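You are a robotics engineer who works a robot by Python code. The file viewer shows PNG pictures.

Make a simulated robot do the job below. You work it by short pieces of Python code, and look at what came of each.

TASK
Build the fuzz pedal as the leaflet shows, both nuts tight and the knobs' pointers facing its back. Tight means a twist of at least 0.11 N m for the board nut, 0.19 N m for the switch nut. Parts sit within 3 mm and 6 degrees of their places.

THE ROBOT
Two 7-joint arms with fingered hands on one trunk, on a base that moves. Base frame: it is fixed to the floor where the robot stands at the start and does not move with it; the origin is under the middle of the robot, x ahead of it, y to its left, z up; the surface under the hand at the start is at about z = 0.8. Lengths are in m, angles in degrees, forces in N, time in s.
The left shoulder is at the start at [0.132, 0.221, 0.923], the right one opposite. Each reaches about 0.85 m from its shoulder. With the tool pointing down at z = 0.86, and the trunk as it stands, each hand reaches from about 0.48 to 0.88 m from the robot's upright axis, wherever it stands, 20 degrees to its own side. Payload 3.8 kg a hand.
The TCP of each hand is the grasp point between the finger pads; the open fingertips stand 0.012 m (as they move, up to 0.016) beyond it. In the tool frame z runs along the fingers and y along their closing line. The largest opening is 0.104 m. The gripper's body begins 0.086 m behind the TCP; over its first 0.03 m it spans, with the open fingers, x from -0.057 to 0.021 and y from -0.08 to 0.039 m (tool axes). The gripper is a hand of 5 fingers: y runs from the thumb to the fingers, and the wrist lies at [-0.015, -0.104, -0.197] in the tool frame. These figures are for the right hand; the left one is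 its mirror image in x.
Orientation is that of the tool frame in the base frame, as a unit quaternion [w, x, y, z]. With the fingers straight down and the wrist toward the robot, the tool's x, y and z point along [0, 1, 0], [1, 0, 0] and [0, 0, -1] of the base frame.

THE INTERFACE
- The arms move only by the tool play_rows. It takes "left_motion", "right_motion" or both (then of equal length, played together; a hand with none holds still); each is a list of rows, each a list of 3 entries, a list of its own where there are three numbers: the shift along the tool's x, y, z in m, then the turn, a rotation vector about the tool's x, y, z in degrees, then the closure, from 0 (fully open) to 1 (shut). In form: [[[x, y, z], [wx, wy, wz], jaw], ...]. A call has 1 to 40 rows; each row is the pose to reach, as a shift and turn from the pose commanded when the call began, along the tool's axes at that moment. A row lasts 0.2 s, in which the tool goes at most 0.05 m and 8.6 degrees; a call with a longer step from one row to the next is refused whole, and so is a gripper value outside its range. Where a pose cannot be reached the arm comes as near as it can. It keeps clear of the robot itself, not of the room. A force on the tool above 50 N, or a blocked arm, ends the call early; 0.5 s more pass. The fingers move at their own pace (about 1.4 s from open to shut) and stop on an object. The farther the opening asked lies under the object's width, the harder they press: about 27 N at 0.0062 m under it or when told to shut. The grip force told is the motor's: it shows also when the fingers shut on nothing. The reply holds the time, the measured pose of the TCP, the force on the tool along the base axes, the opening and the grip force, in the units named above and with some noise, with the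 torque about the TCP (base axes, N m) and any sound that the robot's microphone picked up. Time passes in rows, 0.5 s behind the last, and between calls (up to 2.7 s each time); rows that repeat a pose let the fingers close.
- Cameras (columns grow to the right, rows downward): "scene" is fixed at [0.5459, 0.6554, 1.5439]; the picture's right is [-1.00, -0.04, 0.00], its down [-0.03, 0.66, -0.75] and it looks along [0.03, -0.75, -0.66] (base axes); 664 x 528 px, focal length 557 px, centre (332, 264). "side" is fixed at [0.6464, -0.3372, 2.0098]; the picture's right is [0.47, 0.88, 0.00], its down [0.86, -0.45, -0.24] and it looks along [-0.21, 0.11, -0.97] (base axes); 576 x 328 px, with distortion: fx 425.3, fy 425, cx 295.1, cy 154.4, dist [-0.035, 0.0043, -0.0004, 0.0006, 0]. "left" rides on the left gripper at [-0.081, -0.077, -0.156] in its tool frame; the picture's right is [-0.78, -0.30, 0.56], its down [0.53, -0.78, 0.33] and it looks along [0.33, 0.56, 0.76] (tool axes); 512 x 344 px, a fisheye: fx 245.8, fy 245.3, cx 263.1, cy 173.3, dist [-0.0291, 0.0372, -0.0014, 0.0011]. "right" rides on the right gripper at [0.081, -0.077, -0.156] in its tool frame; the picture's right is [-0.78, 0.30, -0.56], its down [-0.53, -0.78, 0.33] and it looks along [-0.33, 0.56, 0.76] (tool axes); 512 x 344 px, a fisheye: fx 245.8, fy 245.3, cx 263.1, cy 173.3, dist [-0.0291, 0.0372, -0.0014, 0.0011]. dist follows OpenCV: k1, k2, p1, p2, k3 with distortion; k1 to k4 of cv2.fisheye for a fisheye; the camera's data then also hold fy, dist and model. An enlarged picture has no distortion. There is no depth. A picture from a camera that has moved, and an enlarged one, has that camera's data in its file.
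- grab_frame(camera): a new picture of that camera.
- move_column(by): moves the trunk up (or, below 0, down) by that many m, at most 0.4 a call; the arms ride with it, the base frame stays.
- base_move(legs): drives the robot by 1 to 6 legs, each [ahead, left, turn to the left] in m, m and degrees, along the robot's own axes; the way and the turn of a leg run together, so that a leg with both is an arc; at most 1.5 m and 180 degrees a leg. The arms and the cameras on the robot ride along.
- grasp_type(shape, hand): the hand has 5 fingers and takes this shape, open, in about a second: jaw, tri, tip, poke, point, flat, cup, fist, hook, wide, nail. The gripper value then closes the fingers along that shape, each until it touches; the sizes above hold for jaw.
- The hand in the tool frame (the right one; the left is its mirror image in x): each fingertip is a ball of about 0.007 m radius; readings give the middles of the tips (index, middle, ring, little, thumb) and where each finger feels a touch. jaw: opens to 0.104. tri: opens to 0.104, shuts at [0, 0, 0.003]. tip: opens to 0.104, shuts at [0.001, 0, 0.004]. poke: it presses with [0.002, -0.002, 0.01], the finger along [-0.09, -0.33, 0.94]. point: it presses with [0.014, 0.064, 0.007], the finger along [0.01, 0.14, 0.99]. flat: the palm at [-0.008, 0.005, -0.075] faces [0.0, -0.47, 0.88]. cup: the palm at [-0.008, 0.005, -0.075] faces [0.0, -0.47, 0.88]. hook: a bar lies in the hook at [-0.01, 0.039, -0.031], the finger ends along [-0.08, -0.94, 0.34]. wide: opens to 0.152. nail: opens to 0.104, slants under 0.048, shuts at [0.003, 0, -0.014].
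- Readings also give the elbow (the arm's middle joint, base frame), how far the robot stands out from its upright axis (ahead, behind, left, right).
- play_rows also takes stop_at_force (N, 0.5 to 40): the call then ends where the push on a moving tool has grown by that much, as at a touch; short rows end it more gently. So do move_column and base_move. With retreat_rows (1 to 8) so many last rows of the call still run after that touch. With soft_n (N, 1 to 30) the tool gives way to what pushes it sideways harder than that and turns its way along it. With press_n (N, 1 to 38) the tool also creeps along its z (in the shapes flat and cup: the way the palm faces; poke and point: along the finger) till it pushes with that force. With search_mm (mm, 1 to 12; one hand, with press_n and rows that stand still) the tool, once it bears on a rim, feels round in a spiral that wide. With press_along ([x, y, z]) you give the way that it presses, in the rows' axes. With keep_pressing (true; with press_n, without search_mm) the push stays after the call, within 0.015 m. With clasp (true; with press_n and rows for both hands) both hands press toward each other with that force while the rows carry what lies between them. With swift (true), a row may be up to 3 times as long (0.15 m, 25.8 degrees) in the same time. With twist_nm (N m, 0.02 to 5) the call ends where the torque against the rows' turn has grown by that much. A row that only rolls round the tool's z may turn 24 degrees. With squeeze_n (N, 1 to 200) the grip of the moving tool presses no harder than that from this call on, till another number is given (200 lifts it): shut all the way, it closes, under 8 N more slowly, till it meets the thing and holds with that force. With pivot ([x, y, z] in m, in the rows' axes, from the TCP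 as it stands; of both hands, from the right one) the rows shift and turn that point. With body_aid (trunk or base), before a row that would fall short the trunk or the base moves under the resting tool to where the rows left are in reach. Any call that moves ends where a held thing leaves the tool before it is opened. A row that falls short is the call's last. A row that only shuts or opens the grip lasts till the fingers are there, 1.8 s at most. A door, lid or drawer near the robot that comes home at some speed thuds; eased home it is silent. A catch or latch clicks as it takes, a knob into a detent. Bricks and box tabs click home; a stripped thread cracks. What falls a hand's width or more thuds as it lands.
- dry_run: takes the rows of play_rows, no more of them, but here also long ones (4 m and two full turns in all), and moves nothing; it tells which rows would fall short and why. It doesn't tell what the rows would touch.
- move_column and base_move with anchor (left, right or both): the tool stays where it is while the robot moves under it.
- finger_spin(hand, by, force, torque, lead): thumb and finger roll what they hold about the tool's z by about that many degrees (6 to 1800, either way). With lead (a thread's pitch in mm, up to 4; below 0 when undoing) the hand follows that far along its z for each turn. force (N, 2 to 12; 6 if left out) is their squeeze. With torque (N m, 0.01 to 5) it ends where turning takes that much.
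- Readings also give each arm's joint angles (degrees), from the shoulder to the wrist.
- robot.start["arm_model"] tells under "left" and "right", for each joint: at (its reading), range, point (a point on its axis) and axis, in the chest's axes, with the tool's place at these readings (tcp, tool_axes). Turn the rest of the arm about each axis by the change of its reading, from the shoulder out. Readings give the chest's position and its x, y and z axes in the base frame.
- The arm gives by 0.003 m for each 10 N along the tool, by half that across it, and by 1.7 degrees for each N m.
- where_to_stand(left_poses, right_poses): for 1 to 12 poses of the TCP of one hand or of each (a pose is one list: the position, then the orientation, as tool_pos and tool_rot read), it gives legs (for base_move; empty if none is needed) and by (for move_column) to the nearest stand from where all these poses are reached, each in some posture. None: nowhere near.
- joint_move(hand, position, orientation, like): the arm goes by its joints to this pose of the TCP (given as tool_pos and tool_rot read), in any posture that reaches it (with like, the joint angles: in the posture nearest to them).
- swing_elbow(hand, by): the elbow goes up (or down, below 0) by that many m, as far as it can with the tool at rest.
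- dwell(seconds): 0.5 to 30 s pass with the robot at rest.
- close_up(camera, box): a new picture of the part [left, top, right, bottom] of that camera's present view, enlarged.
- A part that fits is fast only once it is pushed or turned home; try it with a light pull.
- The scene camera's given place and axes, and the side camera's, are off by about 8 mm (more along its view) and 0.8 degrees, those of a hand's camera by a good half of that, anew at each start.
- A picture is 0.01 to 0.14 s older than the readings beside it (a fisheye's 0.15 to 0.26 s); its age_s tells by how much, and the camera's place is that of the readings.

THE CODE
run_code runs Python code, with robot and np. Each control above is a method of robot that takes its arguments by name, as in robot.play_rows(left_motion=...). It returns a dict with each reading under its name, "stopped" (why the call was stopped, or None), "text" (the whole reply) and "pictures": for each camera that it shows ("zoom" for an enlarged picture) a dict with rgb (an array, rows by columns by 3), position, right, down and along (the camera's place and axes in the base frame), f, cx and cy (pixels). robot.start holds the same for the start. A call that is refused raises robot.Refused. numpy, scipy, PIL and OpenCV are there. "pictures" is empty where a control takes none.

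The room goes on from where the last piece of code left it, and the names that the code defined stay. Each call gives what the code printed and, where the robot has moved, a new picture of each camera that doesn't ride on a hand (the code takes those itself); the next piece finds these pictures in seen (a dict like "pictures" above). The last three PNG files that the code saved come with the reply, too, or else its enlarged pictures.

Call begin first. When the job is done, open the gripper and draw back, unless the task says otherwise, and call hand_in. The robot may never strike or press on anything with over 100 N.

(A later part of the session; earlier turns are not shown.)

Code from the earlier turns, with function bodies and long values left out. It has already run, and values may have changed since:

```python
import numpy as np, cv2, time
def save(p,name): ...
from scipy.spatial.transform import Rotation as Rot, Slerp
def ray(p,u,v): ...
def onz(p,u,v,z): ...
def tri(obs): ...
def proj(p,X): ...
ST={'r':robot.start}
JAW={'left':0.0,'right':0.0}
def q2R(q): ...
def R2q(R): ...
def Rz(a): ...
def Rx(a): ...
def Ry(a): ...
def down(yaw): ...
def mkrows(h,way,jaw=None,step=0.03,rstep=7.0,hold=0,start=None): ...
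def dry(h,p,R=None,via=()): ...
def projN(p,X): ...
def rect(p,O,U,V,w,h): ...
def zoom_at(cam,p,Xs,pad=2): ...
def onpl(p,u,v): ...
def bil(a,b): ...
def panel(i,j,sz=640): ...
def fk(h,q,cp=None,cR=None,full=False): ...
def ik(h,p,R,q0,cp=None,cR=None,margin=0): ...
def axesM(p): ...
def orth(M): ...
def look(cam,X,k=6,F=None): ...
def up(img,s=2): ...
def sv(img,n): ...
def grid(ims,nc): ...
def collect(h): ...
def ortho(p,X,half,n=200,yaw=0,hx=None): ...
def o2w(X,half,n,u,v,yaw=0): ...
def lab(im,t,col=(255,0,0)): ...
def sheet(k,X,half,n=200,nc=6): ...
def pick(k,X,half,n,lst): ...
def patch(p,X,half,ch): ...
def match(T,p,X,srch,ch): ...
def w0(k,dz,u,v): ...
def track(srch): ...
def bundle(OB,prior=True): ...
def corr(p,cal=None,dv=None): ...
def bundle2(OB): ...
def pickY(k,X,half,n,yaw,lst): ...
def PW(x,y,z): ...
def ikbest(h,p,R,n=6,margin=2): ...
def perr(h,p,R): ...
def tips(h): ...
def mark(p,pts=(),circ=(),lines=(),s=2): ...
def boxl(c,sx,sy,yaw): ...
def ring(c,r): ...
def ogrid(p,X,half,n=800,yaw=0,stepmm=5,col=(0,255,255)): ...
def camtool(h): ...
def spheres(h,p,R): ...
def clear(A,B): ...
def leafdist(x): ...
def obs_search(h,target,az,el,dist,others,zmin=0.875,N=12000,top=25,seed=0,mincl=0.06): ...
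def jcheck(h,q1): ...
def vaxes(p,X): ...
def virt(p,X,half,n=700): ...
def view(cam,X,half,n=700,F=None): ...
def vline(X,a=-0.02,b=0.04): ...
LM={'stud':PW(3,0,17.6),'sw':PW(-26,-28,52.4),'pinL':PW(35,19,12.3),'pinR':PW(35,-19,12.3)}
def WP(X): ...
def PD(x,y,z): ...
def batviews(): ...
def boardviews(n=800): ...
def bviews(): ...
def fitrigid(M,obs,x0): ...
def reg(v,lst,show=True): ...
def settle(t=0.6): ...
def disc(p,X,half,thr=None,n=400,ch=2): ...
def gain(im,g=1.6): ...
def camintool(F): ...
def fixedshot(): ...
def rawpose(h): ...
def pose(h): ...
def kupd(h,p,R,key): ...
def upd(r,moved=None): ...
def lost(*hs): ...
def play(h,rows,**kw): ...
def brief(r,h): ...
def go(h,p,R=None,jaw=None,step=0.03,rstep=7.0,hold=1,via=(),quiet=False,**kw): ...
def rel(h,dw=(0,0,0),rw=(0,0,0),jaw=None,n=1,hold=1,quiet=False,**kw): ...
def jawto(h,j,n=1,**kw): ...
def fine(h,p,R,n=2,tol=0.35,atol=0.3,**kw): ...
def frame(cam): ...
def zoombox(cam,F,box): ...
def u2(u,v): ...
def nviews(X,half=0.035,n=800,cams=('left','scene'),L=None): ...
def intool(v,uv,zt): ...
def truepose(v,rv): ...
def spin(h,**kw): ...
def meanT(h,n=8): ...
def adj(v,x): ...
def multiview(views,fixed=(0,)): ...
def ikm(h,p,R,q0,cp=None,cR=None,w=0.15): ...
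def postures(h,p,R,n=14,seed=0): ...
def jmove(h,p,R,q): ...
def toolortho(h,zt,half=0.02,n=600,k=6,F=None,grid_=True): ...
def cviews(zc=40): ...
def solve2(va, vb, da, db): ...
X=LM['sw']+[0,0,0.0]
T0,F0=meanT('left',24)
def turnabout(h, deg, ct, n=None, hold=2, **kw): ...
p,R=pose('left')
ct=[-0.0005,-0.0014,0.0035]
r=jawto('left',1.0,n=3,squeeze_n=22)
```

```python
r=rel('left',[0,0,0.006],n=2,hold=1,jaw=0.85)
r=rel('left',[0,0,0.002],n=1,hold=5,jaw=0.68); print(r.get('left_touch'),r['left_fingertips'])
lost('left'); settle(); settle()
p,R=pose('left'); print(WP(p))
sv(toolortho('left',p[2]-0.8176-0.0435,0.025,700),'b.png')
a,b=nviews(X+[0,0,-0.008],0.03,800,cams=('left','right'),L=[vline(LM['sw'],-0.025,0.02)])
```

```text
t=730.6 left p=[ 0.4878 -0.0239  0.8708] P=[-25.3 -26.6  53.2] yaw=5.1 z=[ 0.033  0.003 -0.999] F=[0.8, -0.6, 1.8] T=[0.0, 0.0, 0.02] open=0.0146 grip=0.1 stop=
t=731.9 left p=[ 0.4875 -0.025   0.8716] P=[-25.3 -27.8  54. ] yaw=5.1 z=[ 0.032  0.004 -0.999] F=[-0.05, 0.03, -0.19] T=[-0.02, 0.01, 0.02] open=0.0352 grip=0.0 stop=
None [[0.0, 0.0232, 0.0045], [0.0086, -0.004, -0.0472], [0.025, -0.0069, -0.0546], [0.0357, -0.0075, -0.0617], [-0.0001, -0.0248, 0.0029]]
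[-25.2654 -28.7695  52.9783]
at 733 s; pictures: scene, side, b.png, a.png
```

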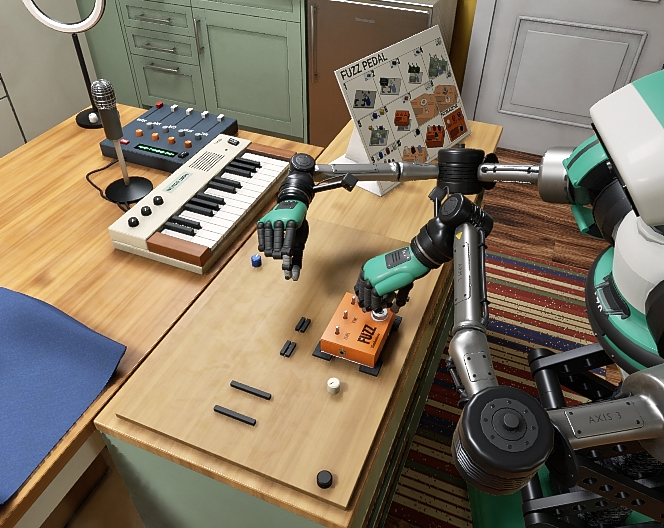

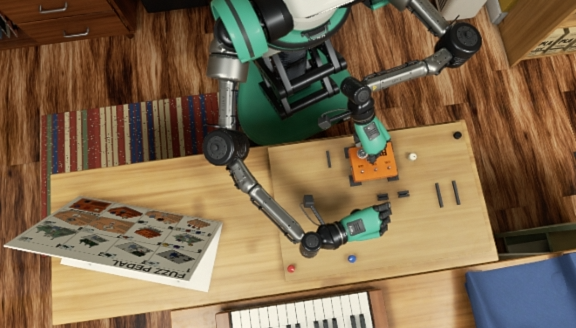

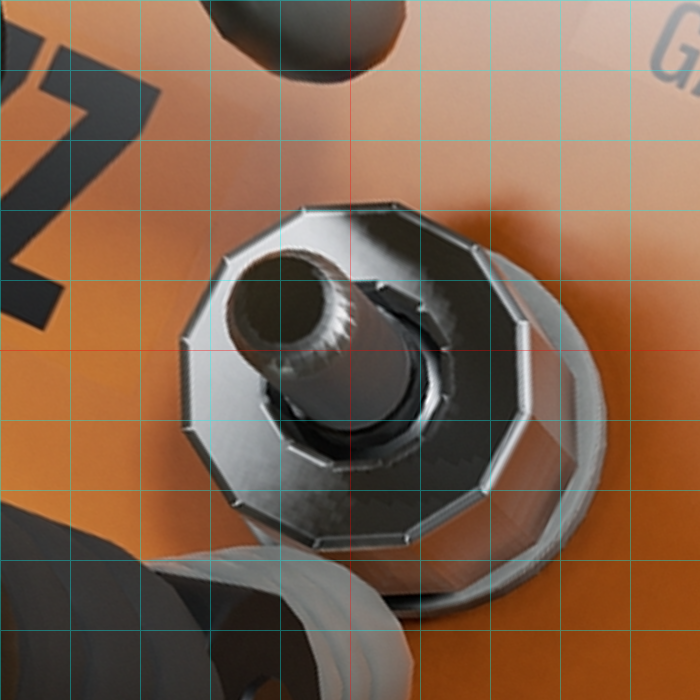

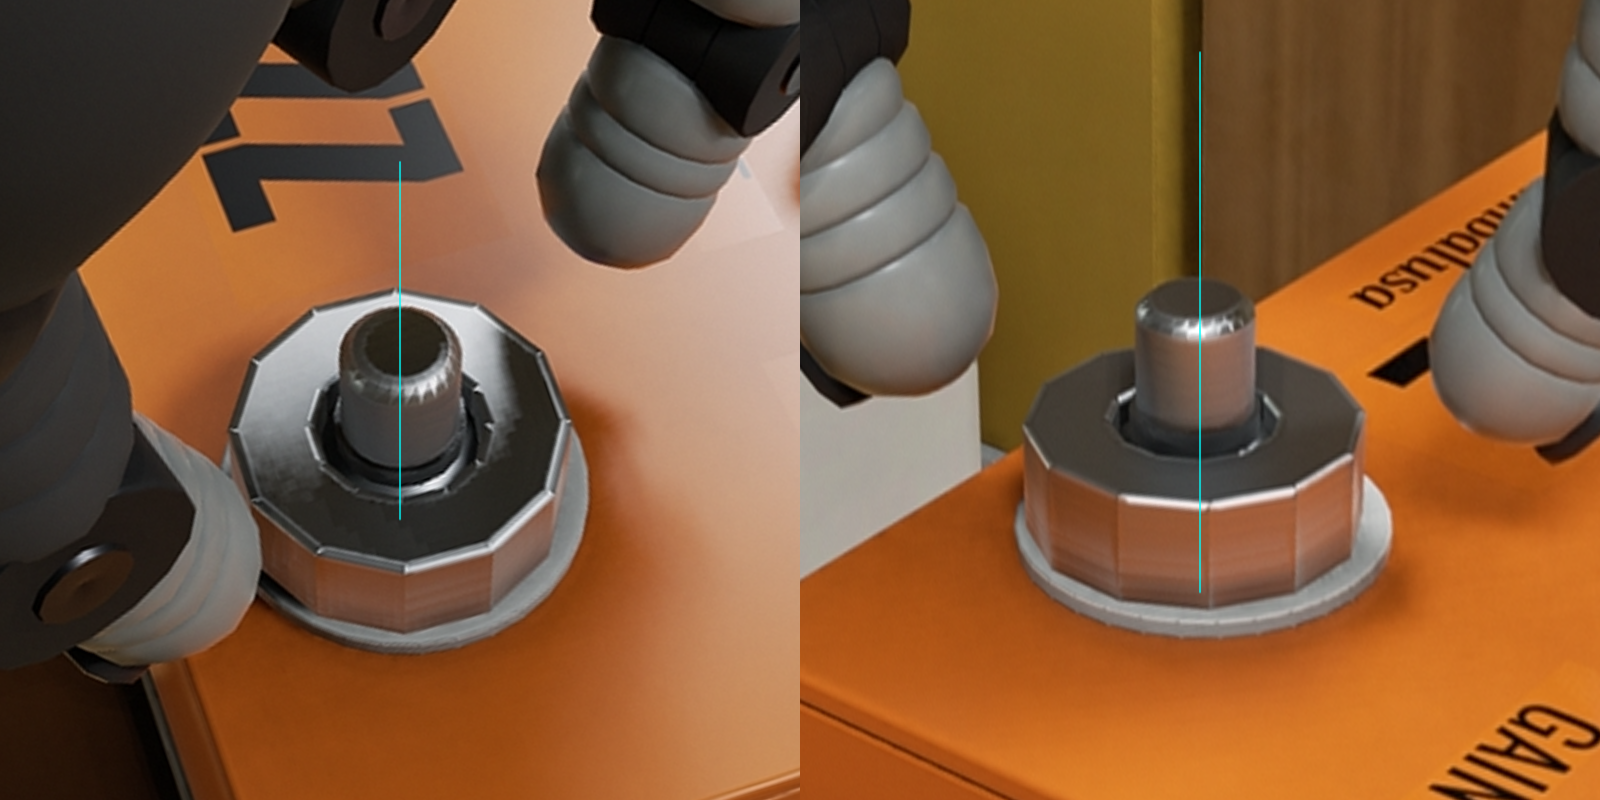

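```python
p,R=pose('left')
rel('left',R@np.array([0.0002,-0.0004,0])+[0,0,-0.007],n=4,hold=1,stop_at_force=2.5)
r=rel('left',[0,0,-0.004],n=8,hold=1,stop_at_force=1.8); print(r.get('left_touch'))
settle(); print(WP(pose('left')[0]),ST['r']['left_mean force'],ST['r'].get('left_touch'))
r=jawto('left',1.0,n=3,squeeze_n=12); brief(r,'left'); print(r.get('left_touch'),r['left_fingertips'])
print(meanT('left',4)); print(ST['r'].get('left_touch'),ST['r']['left_fingertips'], WP(pose('left')[0]))
a,b=nviews(X+[0,0,-0.008],0.03,800,cams=('left','right'),L=[vline(LM['sw'],-0.025,0.02)])
```

```text
t=734.5 left p=[ 0.4864 -0.0254  0.8637] P=[-26.1 -28.5  46.1] yaw=5.1 z=[ 0.031  0.004 -1.   ] F=[0.2, 0.0, 0.2] T=[0.01, -0.02, 0.01] open=0.0352 grip=0.1 stop=
t=736.9 left p=[ 0.4851 -0.0269  0.861 ] P=[-26.9 -30.4  43.4] yaw=5.1 z=[ 0.031  0.004 -1.   ] F=[0.1, -0.1, -0.6] T=[0.0, 0.03, -0.04] open=0.0294 grip=9.1 stop=stopped in row 9 (left hand): the force on the tool changed by as much
[[-0.001, 0.0138, 0.0027], None, None, None, [-0.0027, -0.0233, 0.0106]]
[-26.6385 -30.0795  43.3977] [-0.83, -0.01, -0.03] None
t=738.8 left p=[ 0.4855 -0.0264  0.861 ] P=[-26.6 -29.8  43.4] yaw=5.1 z=[ 0.031  0.004 -1.   ] F=[0.69, 0.32, 1.22] T=[-0.03, 0.06, -0.05] open=0.0203 grip=12.3 stop=
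[[-0.0011, 0.0133, 0.0053], None, None, None, [-0.002, -0.0224, 0.0118]] [[0.0003, 0.0171, 0.0039], [0.0075, -0.0044, -0.0517], [0.0252, -0.0071, -0.06], [0.036, -0.0076, -0.066], [0.0019, -0.0201, 0.0031]]
(array([ 0.01 ,  0.032, -0.058]), array([0.76, 1.25, 2.75]))
[[-0.0018, 0.0133, 0.0061], None, None, None, [-0.0035, -0.022, 0.0118]] [[0.0003, 0.0171, 0.0039], [0.0084, -0.0028, -0.0585], [0.0254, -0.0049, -0.0655], [0.0368, -0.0061, -0.0701], [0.0007, -0.0187, 0.0032]] [-26.829  -29.2978  43.261 ]
at 741 s; pictures: scene, side, a.png
```

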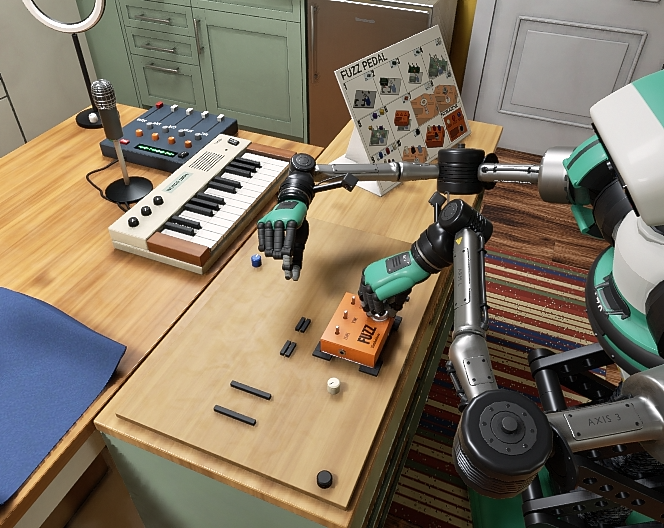

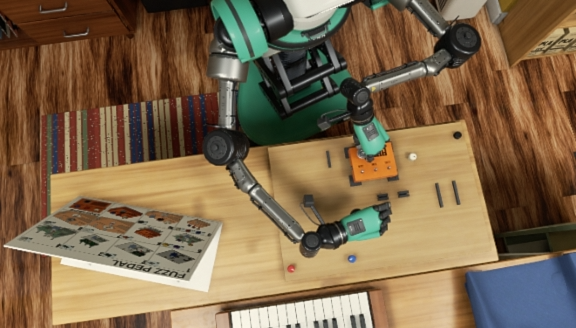

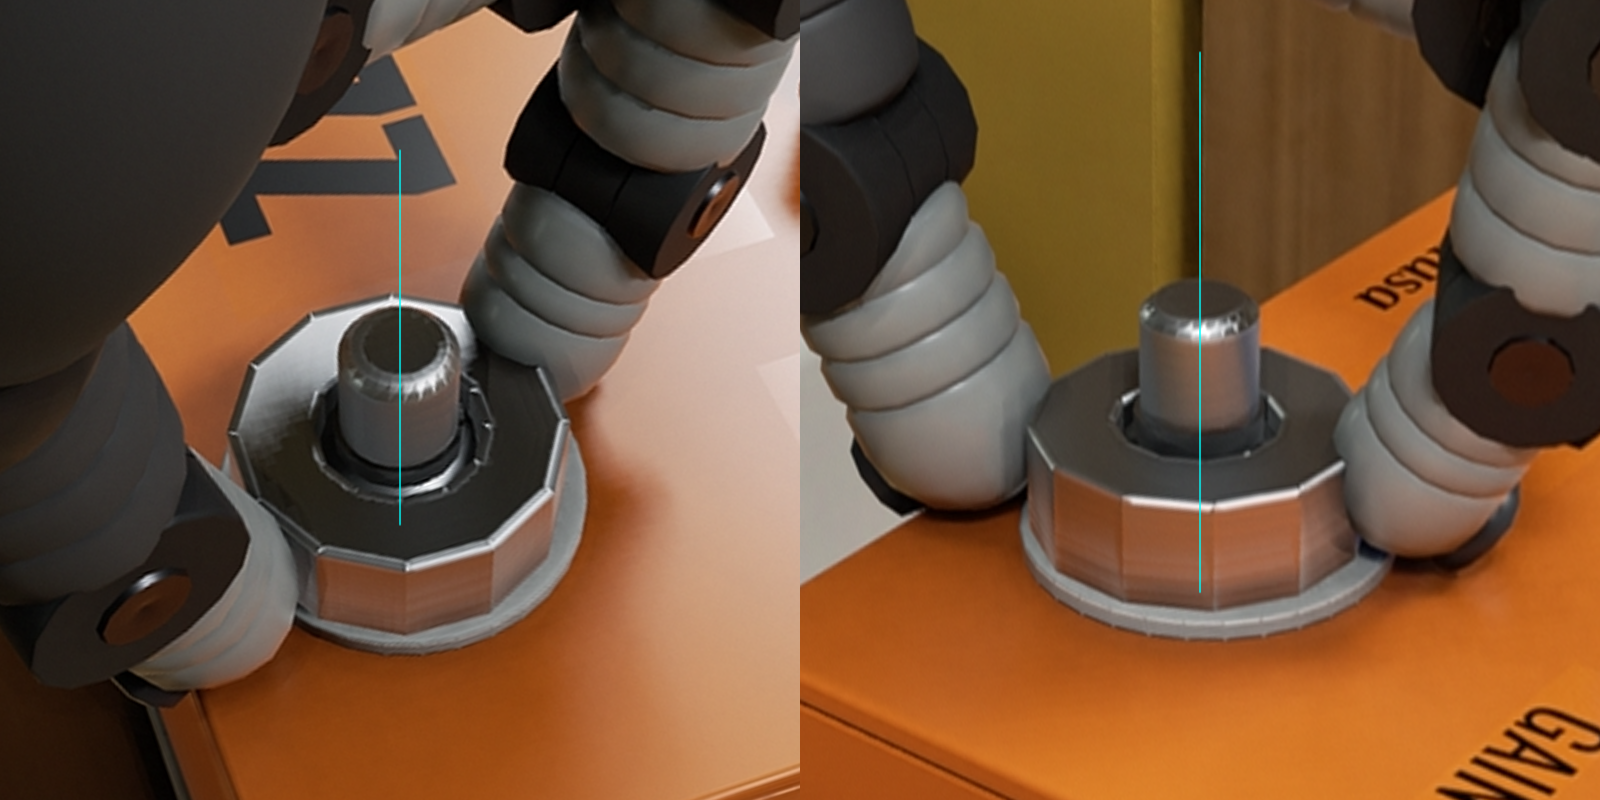

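```python
def rep(h='left',n=5):
    T,F=meanT(h,n); r=ST['r']; t=r.get(h+'_touch'); f=np.array(r[h+'_fingertips'])*1000
    p,R=pose(h)
    print(' yaw',round(np.degrees(np.arctan2(R[1,1],R[0,1])),1),'z',round(WP(p)[2],1),'T',T,'F',F,'open',r[h+'_opening'],'tips',f[0].round(1),f[4].round(1),'touch',[None if x is None else (np.array(x)*1000).round(1).tolist() for x in (t[0],t[4])] if t else None, r.get('heard'))
    return T,F
r=rel('left',[0,0.0002,0.0007],n=1,hold=2,quiet=True); rep()
for i in range(3):
    r=turnabout('left',-5,[0,-0.001,0.0035]); 
    if r['stopped'] or r.get('heard'): print(r['stopped'],r.get('heard'))
    T,F=rep()
    if T[2]>0.24 or abs(F[2])>6: break
a,b=nviews(X+[0,0,-0.008],0.03,800,cams=('left','right'),L=[vline(LM['sw'],-0.025,0.02)])
```

```text
yaw 5.1 z 44.0 T [ 0.03   0.018 -0.082] F [0.91 2.01 1.61] open 0.0187 tips [-1.3 17.   4. ] [  0.7 -19.    3. ] touch [[-1.1, 13.1, 5.9], [-3.6, -21.7, 11.5]] None
 yaw 0.1 z 43.4 T [ 0.036  0.02  -0.048] F [ 0.93  2.17 -0.01] open 0.0186 tips [ 0.  16.7  4. ] [ -1.4 -18.6   3.1] touch [[-1.5, 14.5, 4.8], [-3.9, -20.7, 11.2]] None
 yaw -4.7 z 43.8 T [0.008 0.022 0.064] F [-0.49  2.3   1.11] open 0.019 tips [ 0.  16.7  4. ] [ -0.2 -17.9   2.7] touch [[-1.2, 14.2, 5.5], [-1.1, -15.7, 6.5]] None
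 yaw -9.7 z 43.8 T [-0.002  0.008  0.07 ] F [1.02 1.97 0.16] open 0.0191 tips [ 0.  16.7  4. ] [  0.7 -18.2   3.2] touch [[-0.8, 13.3, 4.5], [-0.8, -13.0, 3.8]] None
at 754 s; pictures: scene, side, a.png
```

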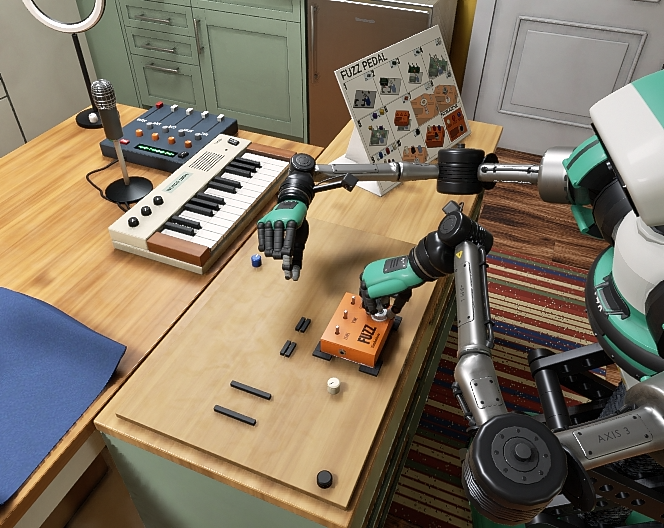

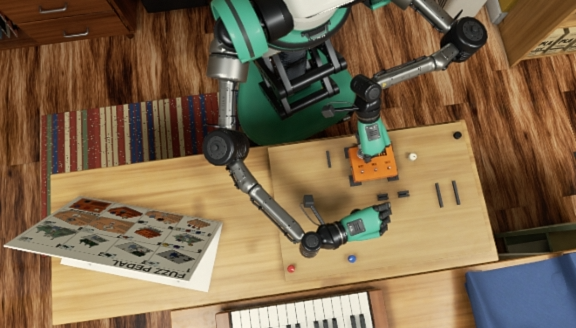

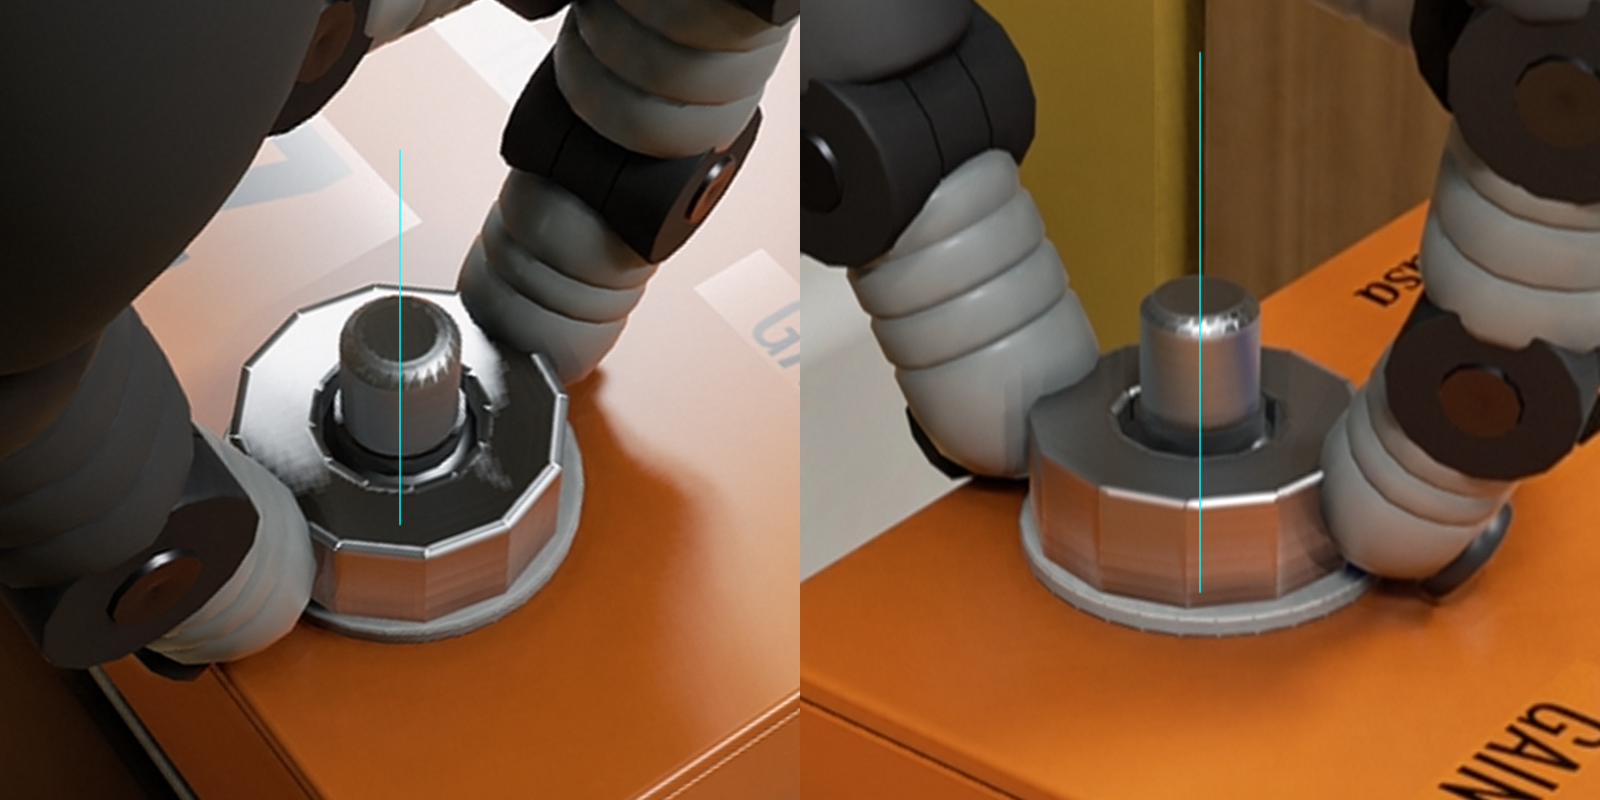

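```python
r=rel('left',[0.0001,0.0003,0.0],n=1,hold=1,quiet=True,squeeze_n=14)
for i in range(4):
    r=turnabout('left',-6,[0,-0.001,0.0035]); 
    if r['stopped'] or r.get('heard'): print(r['stopped'],r.get('heard'))
    T,F=rep()
    if T[2]>0.24 or abs(F[2])>6: break
print(ST['r']['left_joint angles'],ST['r']['left_elbow'])
a,b=nviews(X+[0,0,-0.008],0.03,800,cams=('left','right'),L=[vline(LM['sw'],-0.025,0.02)])
```

```text
yaw -15.8 z 43.5 T [-0.006  0.036  0.106] F [0.21 4.6  0.83] open 0.0186 tips [-1.3 16.5  4.4] [ -0.6 -16.6   2.8] touch [[-1.6, 13.0, 4.4], [-2.8, -13.8, 3.8]] None
 yaw -21.7 z 43.5 T [0.01  0.012 0.108] F [2.13 4.06 0.25] open 0.019 tips [-1.3 16.5  4.4] [ -1.1 -17.3   2.9] touch [[-0.7, 13.4, 3.9], [-2.0, -14.3, 3.9]] None
 yaw -27.8 z 43.7 T [0.024 0.05  0.002] F [ 1.58 -2.01  1.56] open 0.0189 tips [ 0.5 17.9  3.8] [  0.4 -16.8   2.6] touch [[0.1, 12.7, 3.7], [-0.1, -14.5, 3.9]] None
 yaw -33.8 z 44.2 T [0.032 0.082 0.092] F [ 1.62 -0.86  2.65] open 0.0175 tips [ 0.5 17.9  3.8] [ -1.3 -16.3   3. ] touch [[-0.2, 13.0, 3.8], [-0.8, -14.2, 5.1]] None
[98.1, 32.9, -76.4, 118.9, 57.3, -77.3, 51.8] [0.3531, 0.3507, 0.99]
at 770 s; pictures: scene, side, a.png
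```

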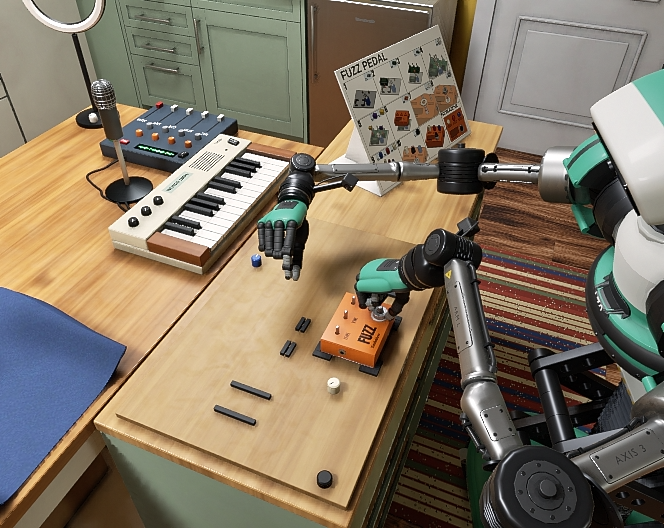

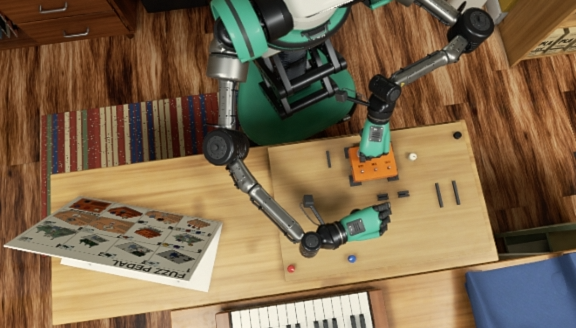

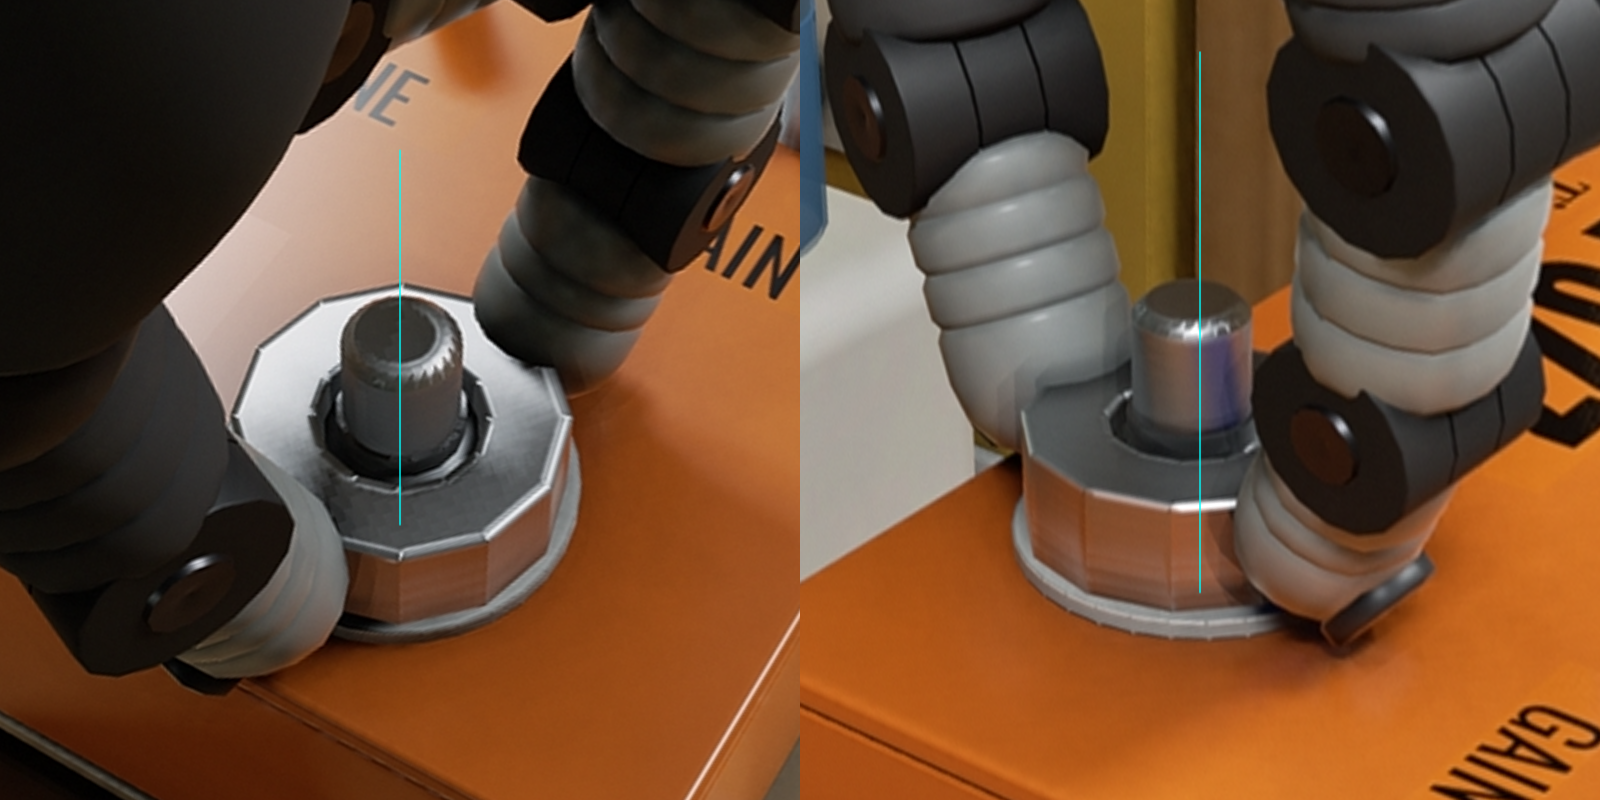

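```python
def nutpic(n=440):
    v=view('right',PW(-26.1,-28.1,42),0.02,n); return v['rgb']
r=rel('left',[0,0,0.0005],n=1,hold=4,jaw=0.69,quiet=True)
r=rel('left',[0,0,0.004],n=1,hold=1,quiet=True)
def tilted(yaw,t=2.0):
    R=down(yaw); return R@Rot.from_rotvec([np.radians(t),0,0]).as_matrix()
Rt=tilted(25); print(Rt[:,2],Rt[:,1])
SWx=np.array([0.4860,-0.0246,0.8176+0.0405])
pg=SWx-Rt@np.array([-0.0003,-0.0006,0.0036]); print(WP(pg))
go('left',pg+[0,0,0.004],Rt,rstep=5,hold=3)
settle()
p,R=pose('left')
sv(toolortho('left',p[2]-0.8176-0.0433,0.025,700),'b.png')
a,b=nviews(X+[0,0,-0.008],0.03,800,cams=('left','right'),L=[vline(LM['sw'],-0.025,0.02)])
print(ST['r']['left_joint angles'],ST['r']['left_elbow'])
```

```text
[-0.0316 -0.0147 -0.9994] [ 0.9058  0.4224 -0.0349]
[-26.4698 -27.1635  44.0898]
t=775.4 left p=[ 0.4868 -0.024   0.8657] P=[-26.2 -27.   48.1] yaw=25.0 z=[-0.033 -0.017 -0.999] F=[0.0, 0.18, 0.01] T=[-0.01, 0.03, -0.01] open=0.0329 grip=0.2 stop=
[113.3, 15.0, -89.3, 106.5, 64.8, -105.9, 112.0] [0.3791, 0.2634, 1.0537]
at 776 s; pictures: scene, side, b.png, a.png
```

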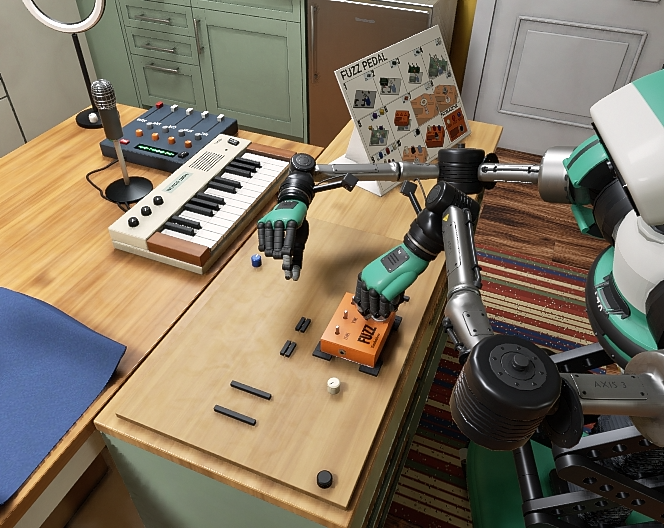

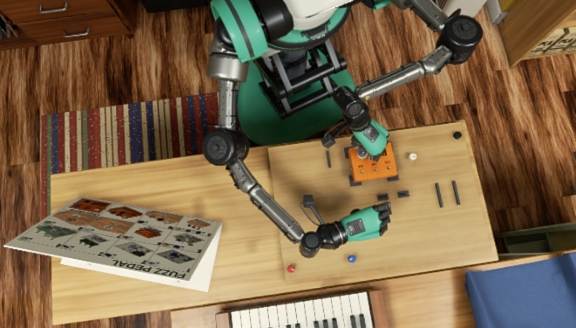

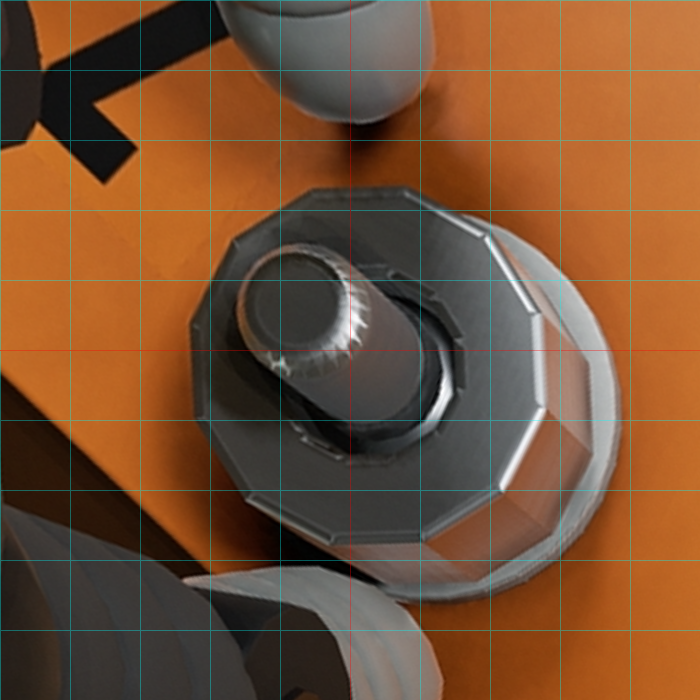

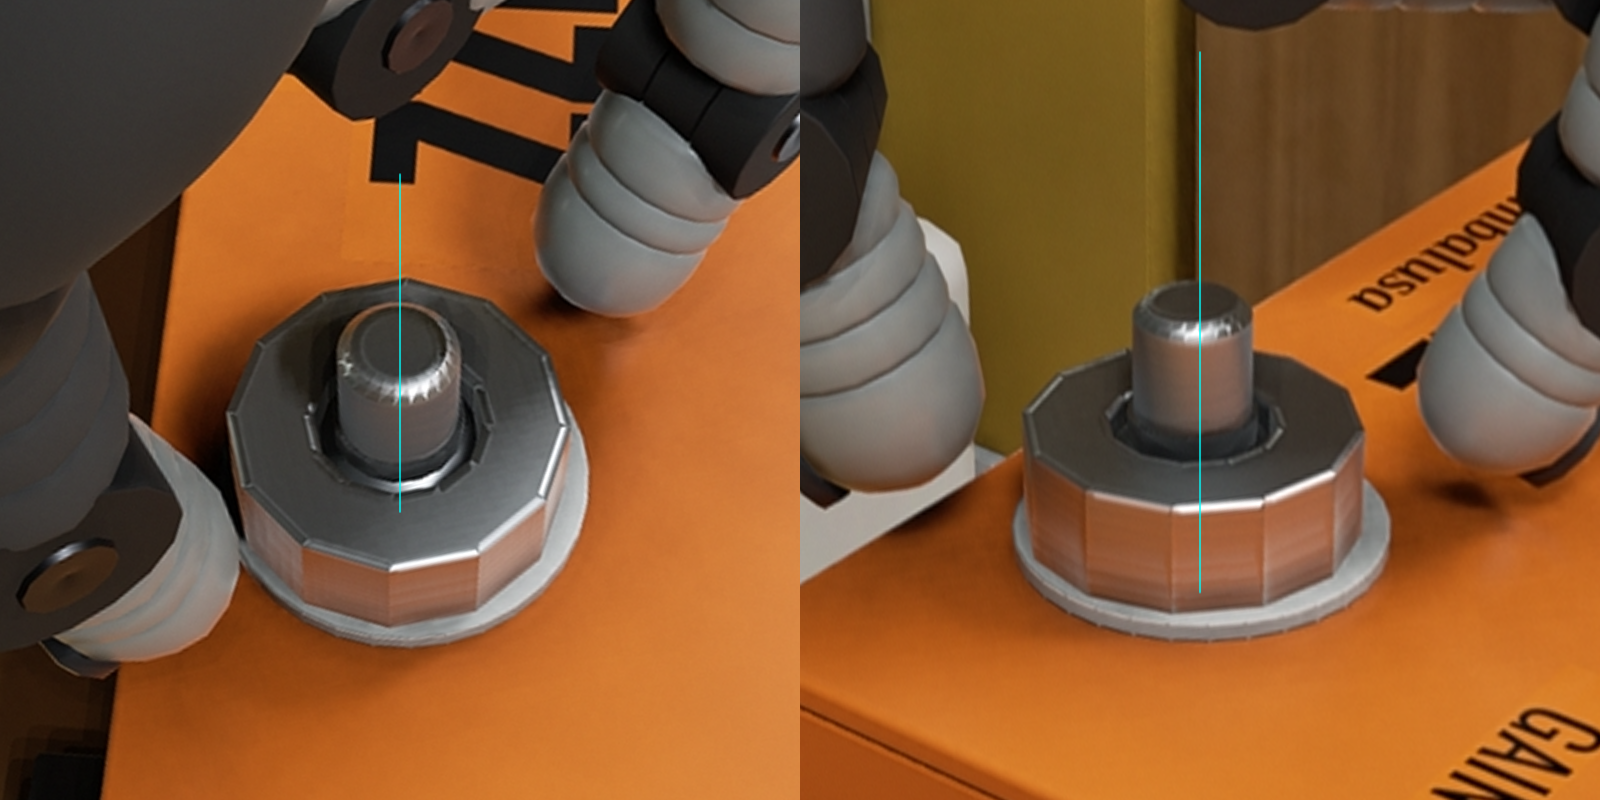

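```python
p,R=pose('left')
c=p+R@np.array([-0.0013,-0.001,p[2]-0.8176-0.0433]); print(c)
SWx=np.array([c[0],c[1],0.8176+0.0406])
Rt=tilted(26,-1.5)
pg=SWx-Rt@np.array([-0.0003,-0.0006,0.0036]); print(WP(pg))
go('left',pg+[0,0,0.003],Rt,rstep=3,hold=2)
go('left',pg,Rt,step=0.001,hold=3)
rep(n=2)
r=jawto('left',1.0,n=2,squeeze_n=12); rep(n=2)
r=jawto('left',1.0,n=2,squeeze_n=18); rep(n=3)
pics=[nutpic()]
a,b=nviews(X+[0,0,-0.008],0.03,800,cams=('left','right'),L=[vline(LM['sw'],-0.025,0.02)])
```

```text
[ 0.4864 -0.0257  0.8609]
[-25.8897 -28.262   44.2274]
t=777.0 left p=[ 0.4865 -0.0255  0.8644] P=[-26.  -28.6  46.8] yaw=26.0 z=[ 0.024  0.011 -1.   ] F=[0.32, -0.01, 0.08] T=[-0.01, -0.01, -0.02] open=0.0329 grip=0.1 stop=
t=778.2 left p=[ 0.4864 -0.025   0.8619] P=[-26.3 -28.1  44.4] yaw=26.0 z=[ 0.023  0.01  -1.   ] F=[-0.13, -0.17, 1.93] T=[-0.01, 0.03, 0.01] open=0.0328 grip=0.1 stop=
 yaw 26.0 z 44.4 T [-0.035  0.045  0.03 ] F [-0.23 -0.34  1.71] open 0.0328 tips [-0.4 24.1  3.1] [  0.4 -24.1   3.9] touch [None, [-3.1, -27.9, 12.4]] None
 yaw 26.0 z 44.3 T [-0.01   0.02   0.005] F [-1.   -0.44  0.02] open 0.0219 tips [-0.1 16.9  3.2] [ -0.1 -17.7   2.7] touch [[-0.4, 11.1, 4.1], [-0.1, -12.9, 3.5]] None
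 yaw 26.0 z 44.3 T [0.013 0.017 0.027] F [-0.7  -0.06  0.49] open 0.0198 tips [-0.5 15.9  4.2] [ -0.1 -17.7   2.7] touch [[-0.6, 11.9, 3.2], [0.4, -13.1, 2.3]] None
at 784 s; pictures: scene, side, a.png
```

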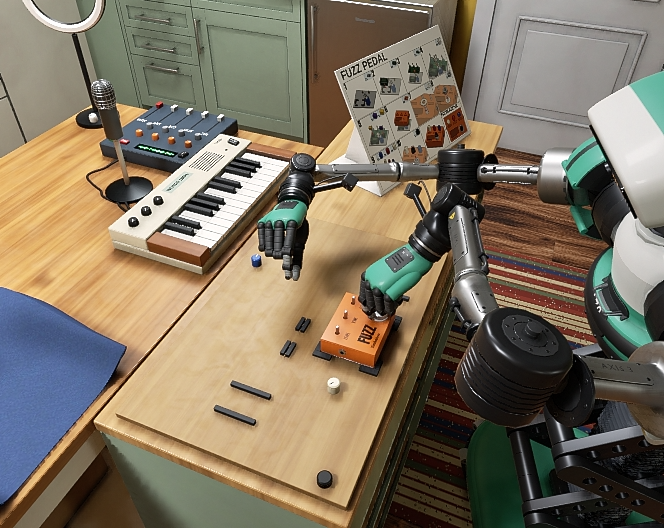

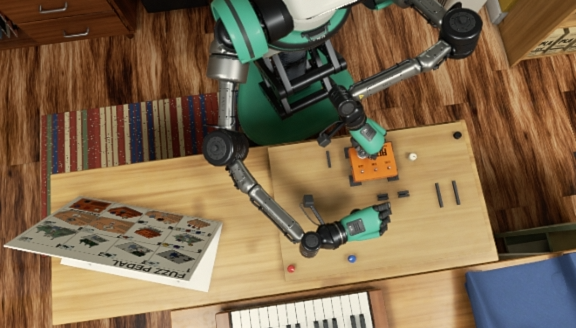

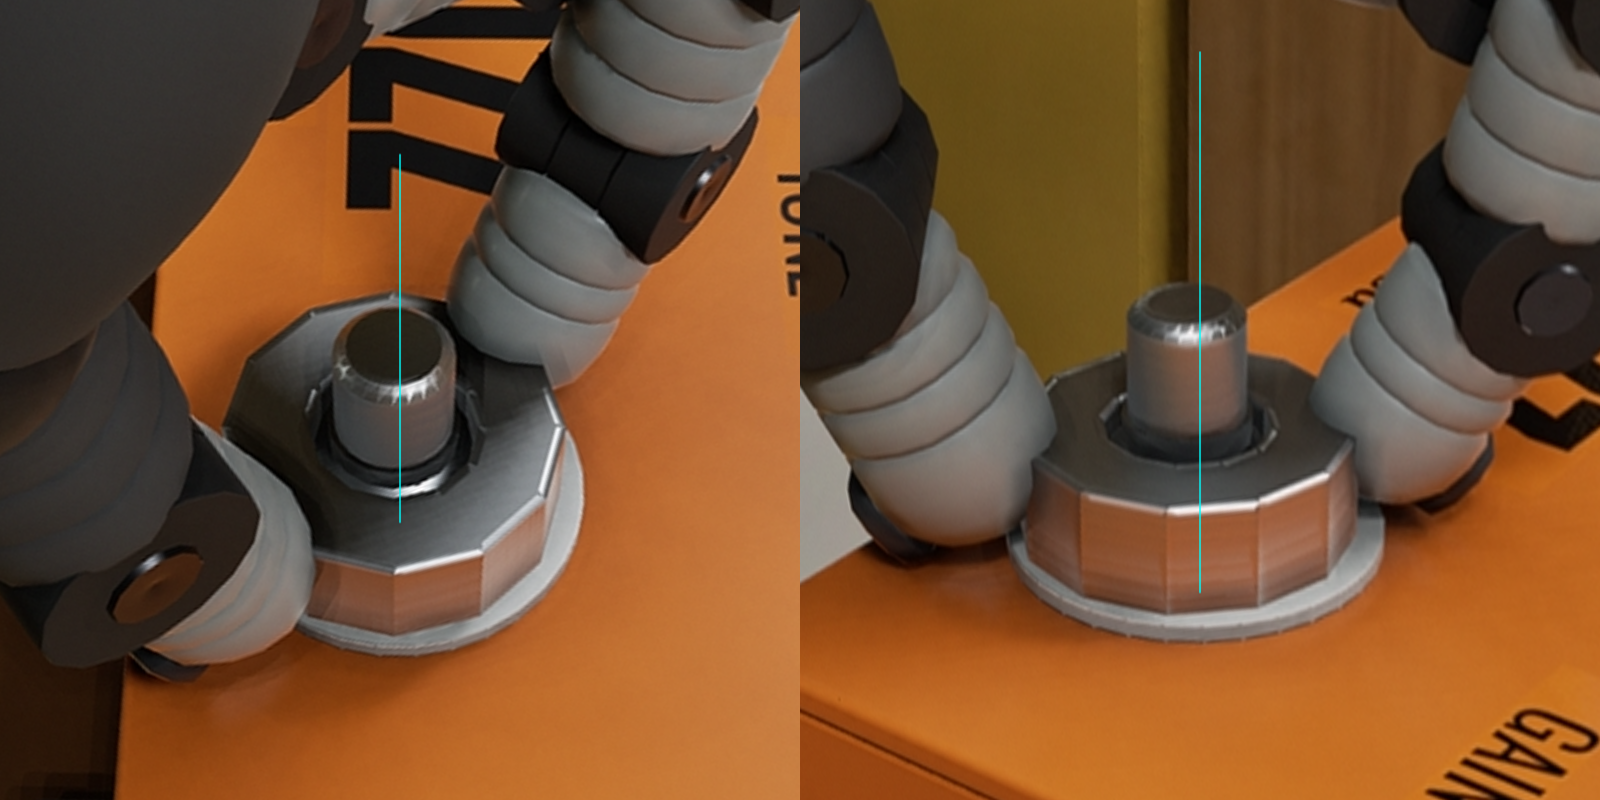

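```python
def tstep(deg,n=3,**kw):
    r=turnabout('left',deg,[-0.0003,-0.0007,0.0035],n=max(1,int(abs(deg)/5)),hold=1,**kw)
    print('dyn T',r['left_ft_torque'],'grip',r['left_gripper_force'],r['stopped'],r.get('heard'),end=' |')
    T,F=rep(n=n); pics.append(nutpic()); return T,F
for i in range(5):
    T,F=tstep(-5)
    if T[2]>0.25 or abs(F[2])>5: break
sv(grid(pics,3),'a.png')
```

```text
dyn T [-0.03, -0.01, 0.11] grip 18.1 None None | yaw 21.0 z 44.5 T [-0.043  0.023  0.083] F [-1.57  1.41  1.06] open 0.0203 tips [-0.5 15.9  4.2] [ -0.3 -18.3   3.5] touch [[0.2, 12.5, 3.9], [-1.1, -13.0, 3.0]] None
dyn T [0.0, -0.04, 0.02] grip 18.0 None None | yaw 16.1 z 43.0 T [-0.027  0.02  -0.037] F [-1.07 -4.22  0.21] open 0.0005 tips [-2.7 -0.9  1.9] [ 4.  -6.   0.9] touch None None
dyn T [0.01, -0.02, 0.04] grip 18.1 None None | yaw 11.1 z 43.0 T [-0.023  0.     0.   ] F [-1.51 -2.6   0.33] open 0.0005 tips [-2.7 -0.9  1.9] [ 4.  -6.   0.9] touch None None
dyn T [-0.02, 0.03, 0.03] grip 11.0 None None | yaw 6.1 z 42.9 T [ 0.003  0.013 -0.007] F [-1.45 -1.75  0.24] open 0.0 tips [-2.3 -1.7  1.6] [ 4.7 -5.9  1.4] touch None None
dyn T [0.01, 0.0, 0.0] grip 18.4 stopped in row 2 (left hand): the held thing left the tool; the commanded pose is now the measured one None | yaw 5.1 z 43.3 T [-0.007 -0.02   0.013] F [-2.25 -1.54 -0.61] open 0.0 tips [-4.  -3.3  0.8] [ 7.1 -3.4  1.5] touch None None
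at 796 s; pictures: scene, side, a.png
```

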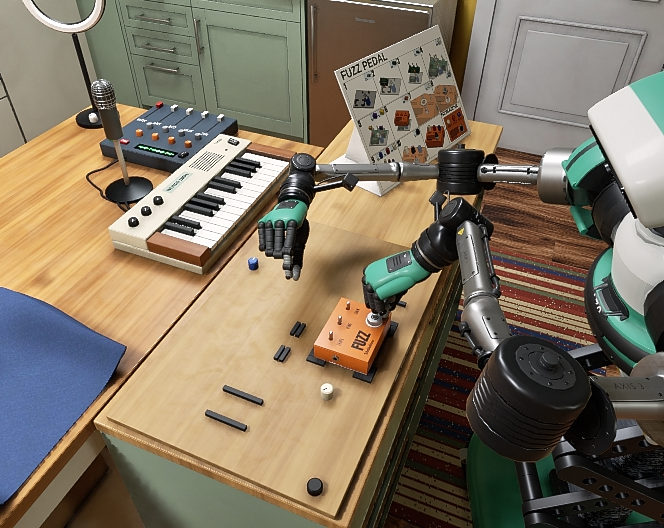

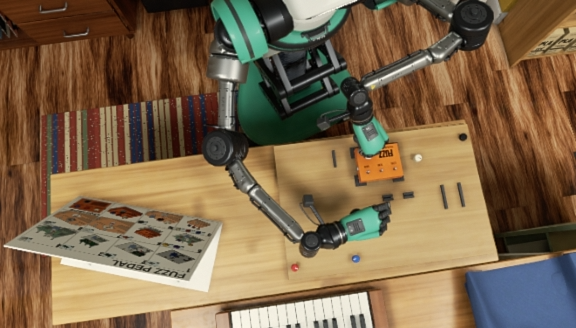

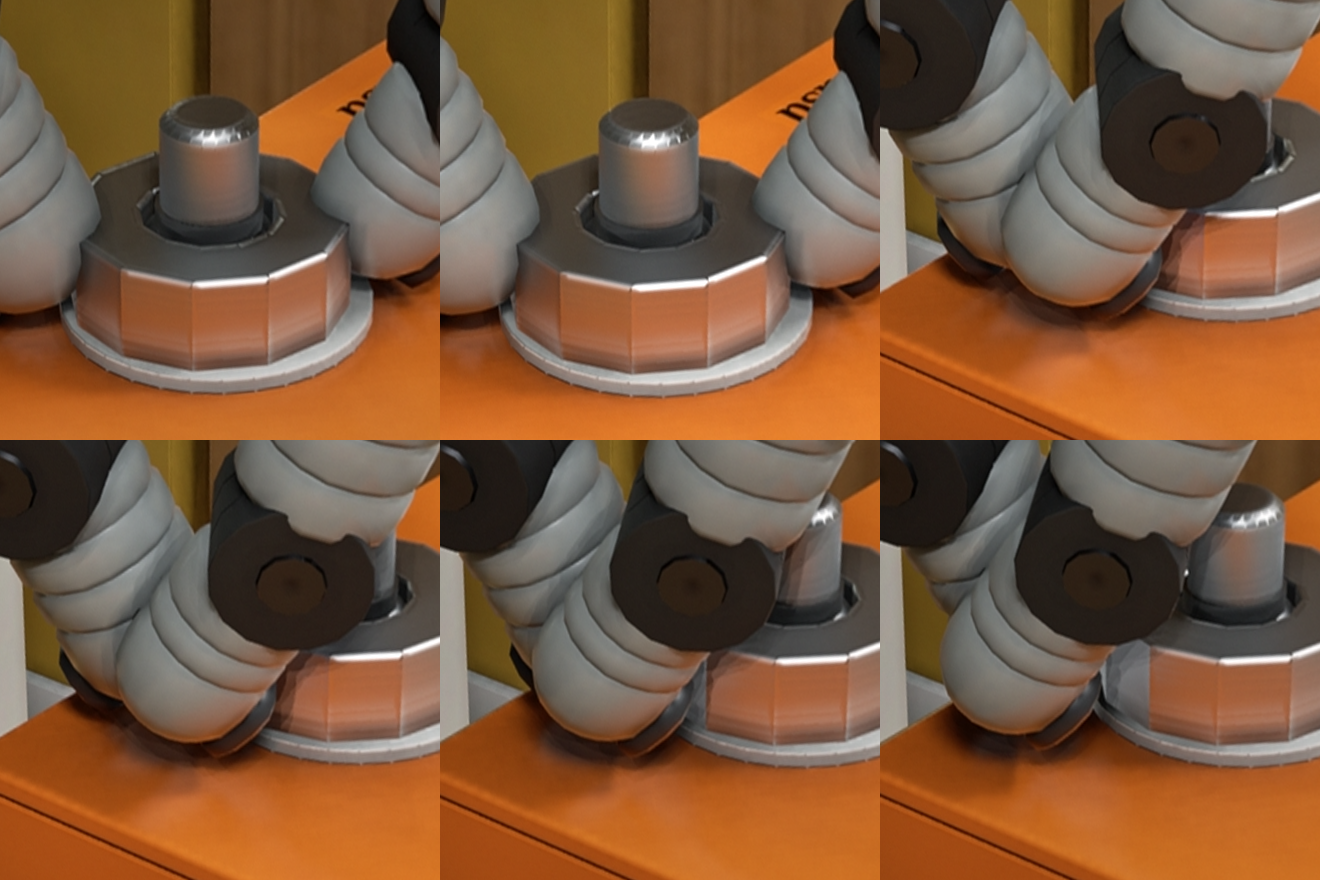

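```python
lost('left'); settle()
r=rel('left',[-0.0005,-0.0015,0.004],n=2,hold=1)
r=rel('left',[0,0,0.04],n=5,hold=1)
r=jawto('left',0.65)
settle()
Xn=LM['sw']+[0.008,0.018,0]
a,b,c=nviews(PW(0,18,32),0.09,580,cams=('left','right','scene'))
sv(up(frame('left')['rgb'],2),'b.png')
```

```text
t=797.6 left p=[ 0.4837 -0.0285  0.8657] P=[-27.6 -32.4  48.1] yaw=5.1 z=[ 0.027  0.003 -1.   ] F=[-1.1, -1.1, -0.4] T=[0.0, 0.03, 0.03] open=0.0 grip=4.6 stop=
t=799.0 left p=[ 0.484  -0.0287  0.9053] P=[-27.3 -32.4  87.7] yaw=5.1 z=[ 0.026  0.003 -1.   ] F=[0.2, -0.4, -0.2] T=[0.0, -0.02, -0.01] open=0.0 grip=14.1 stop=
at 801 s; pictures: scene, side, a.png, b.png
```

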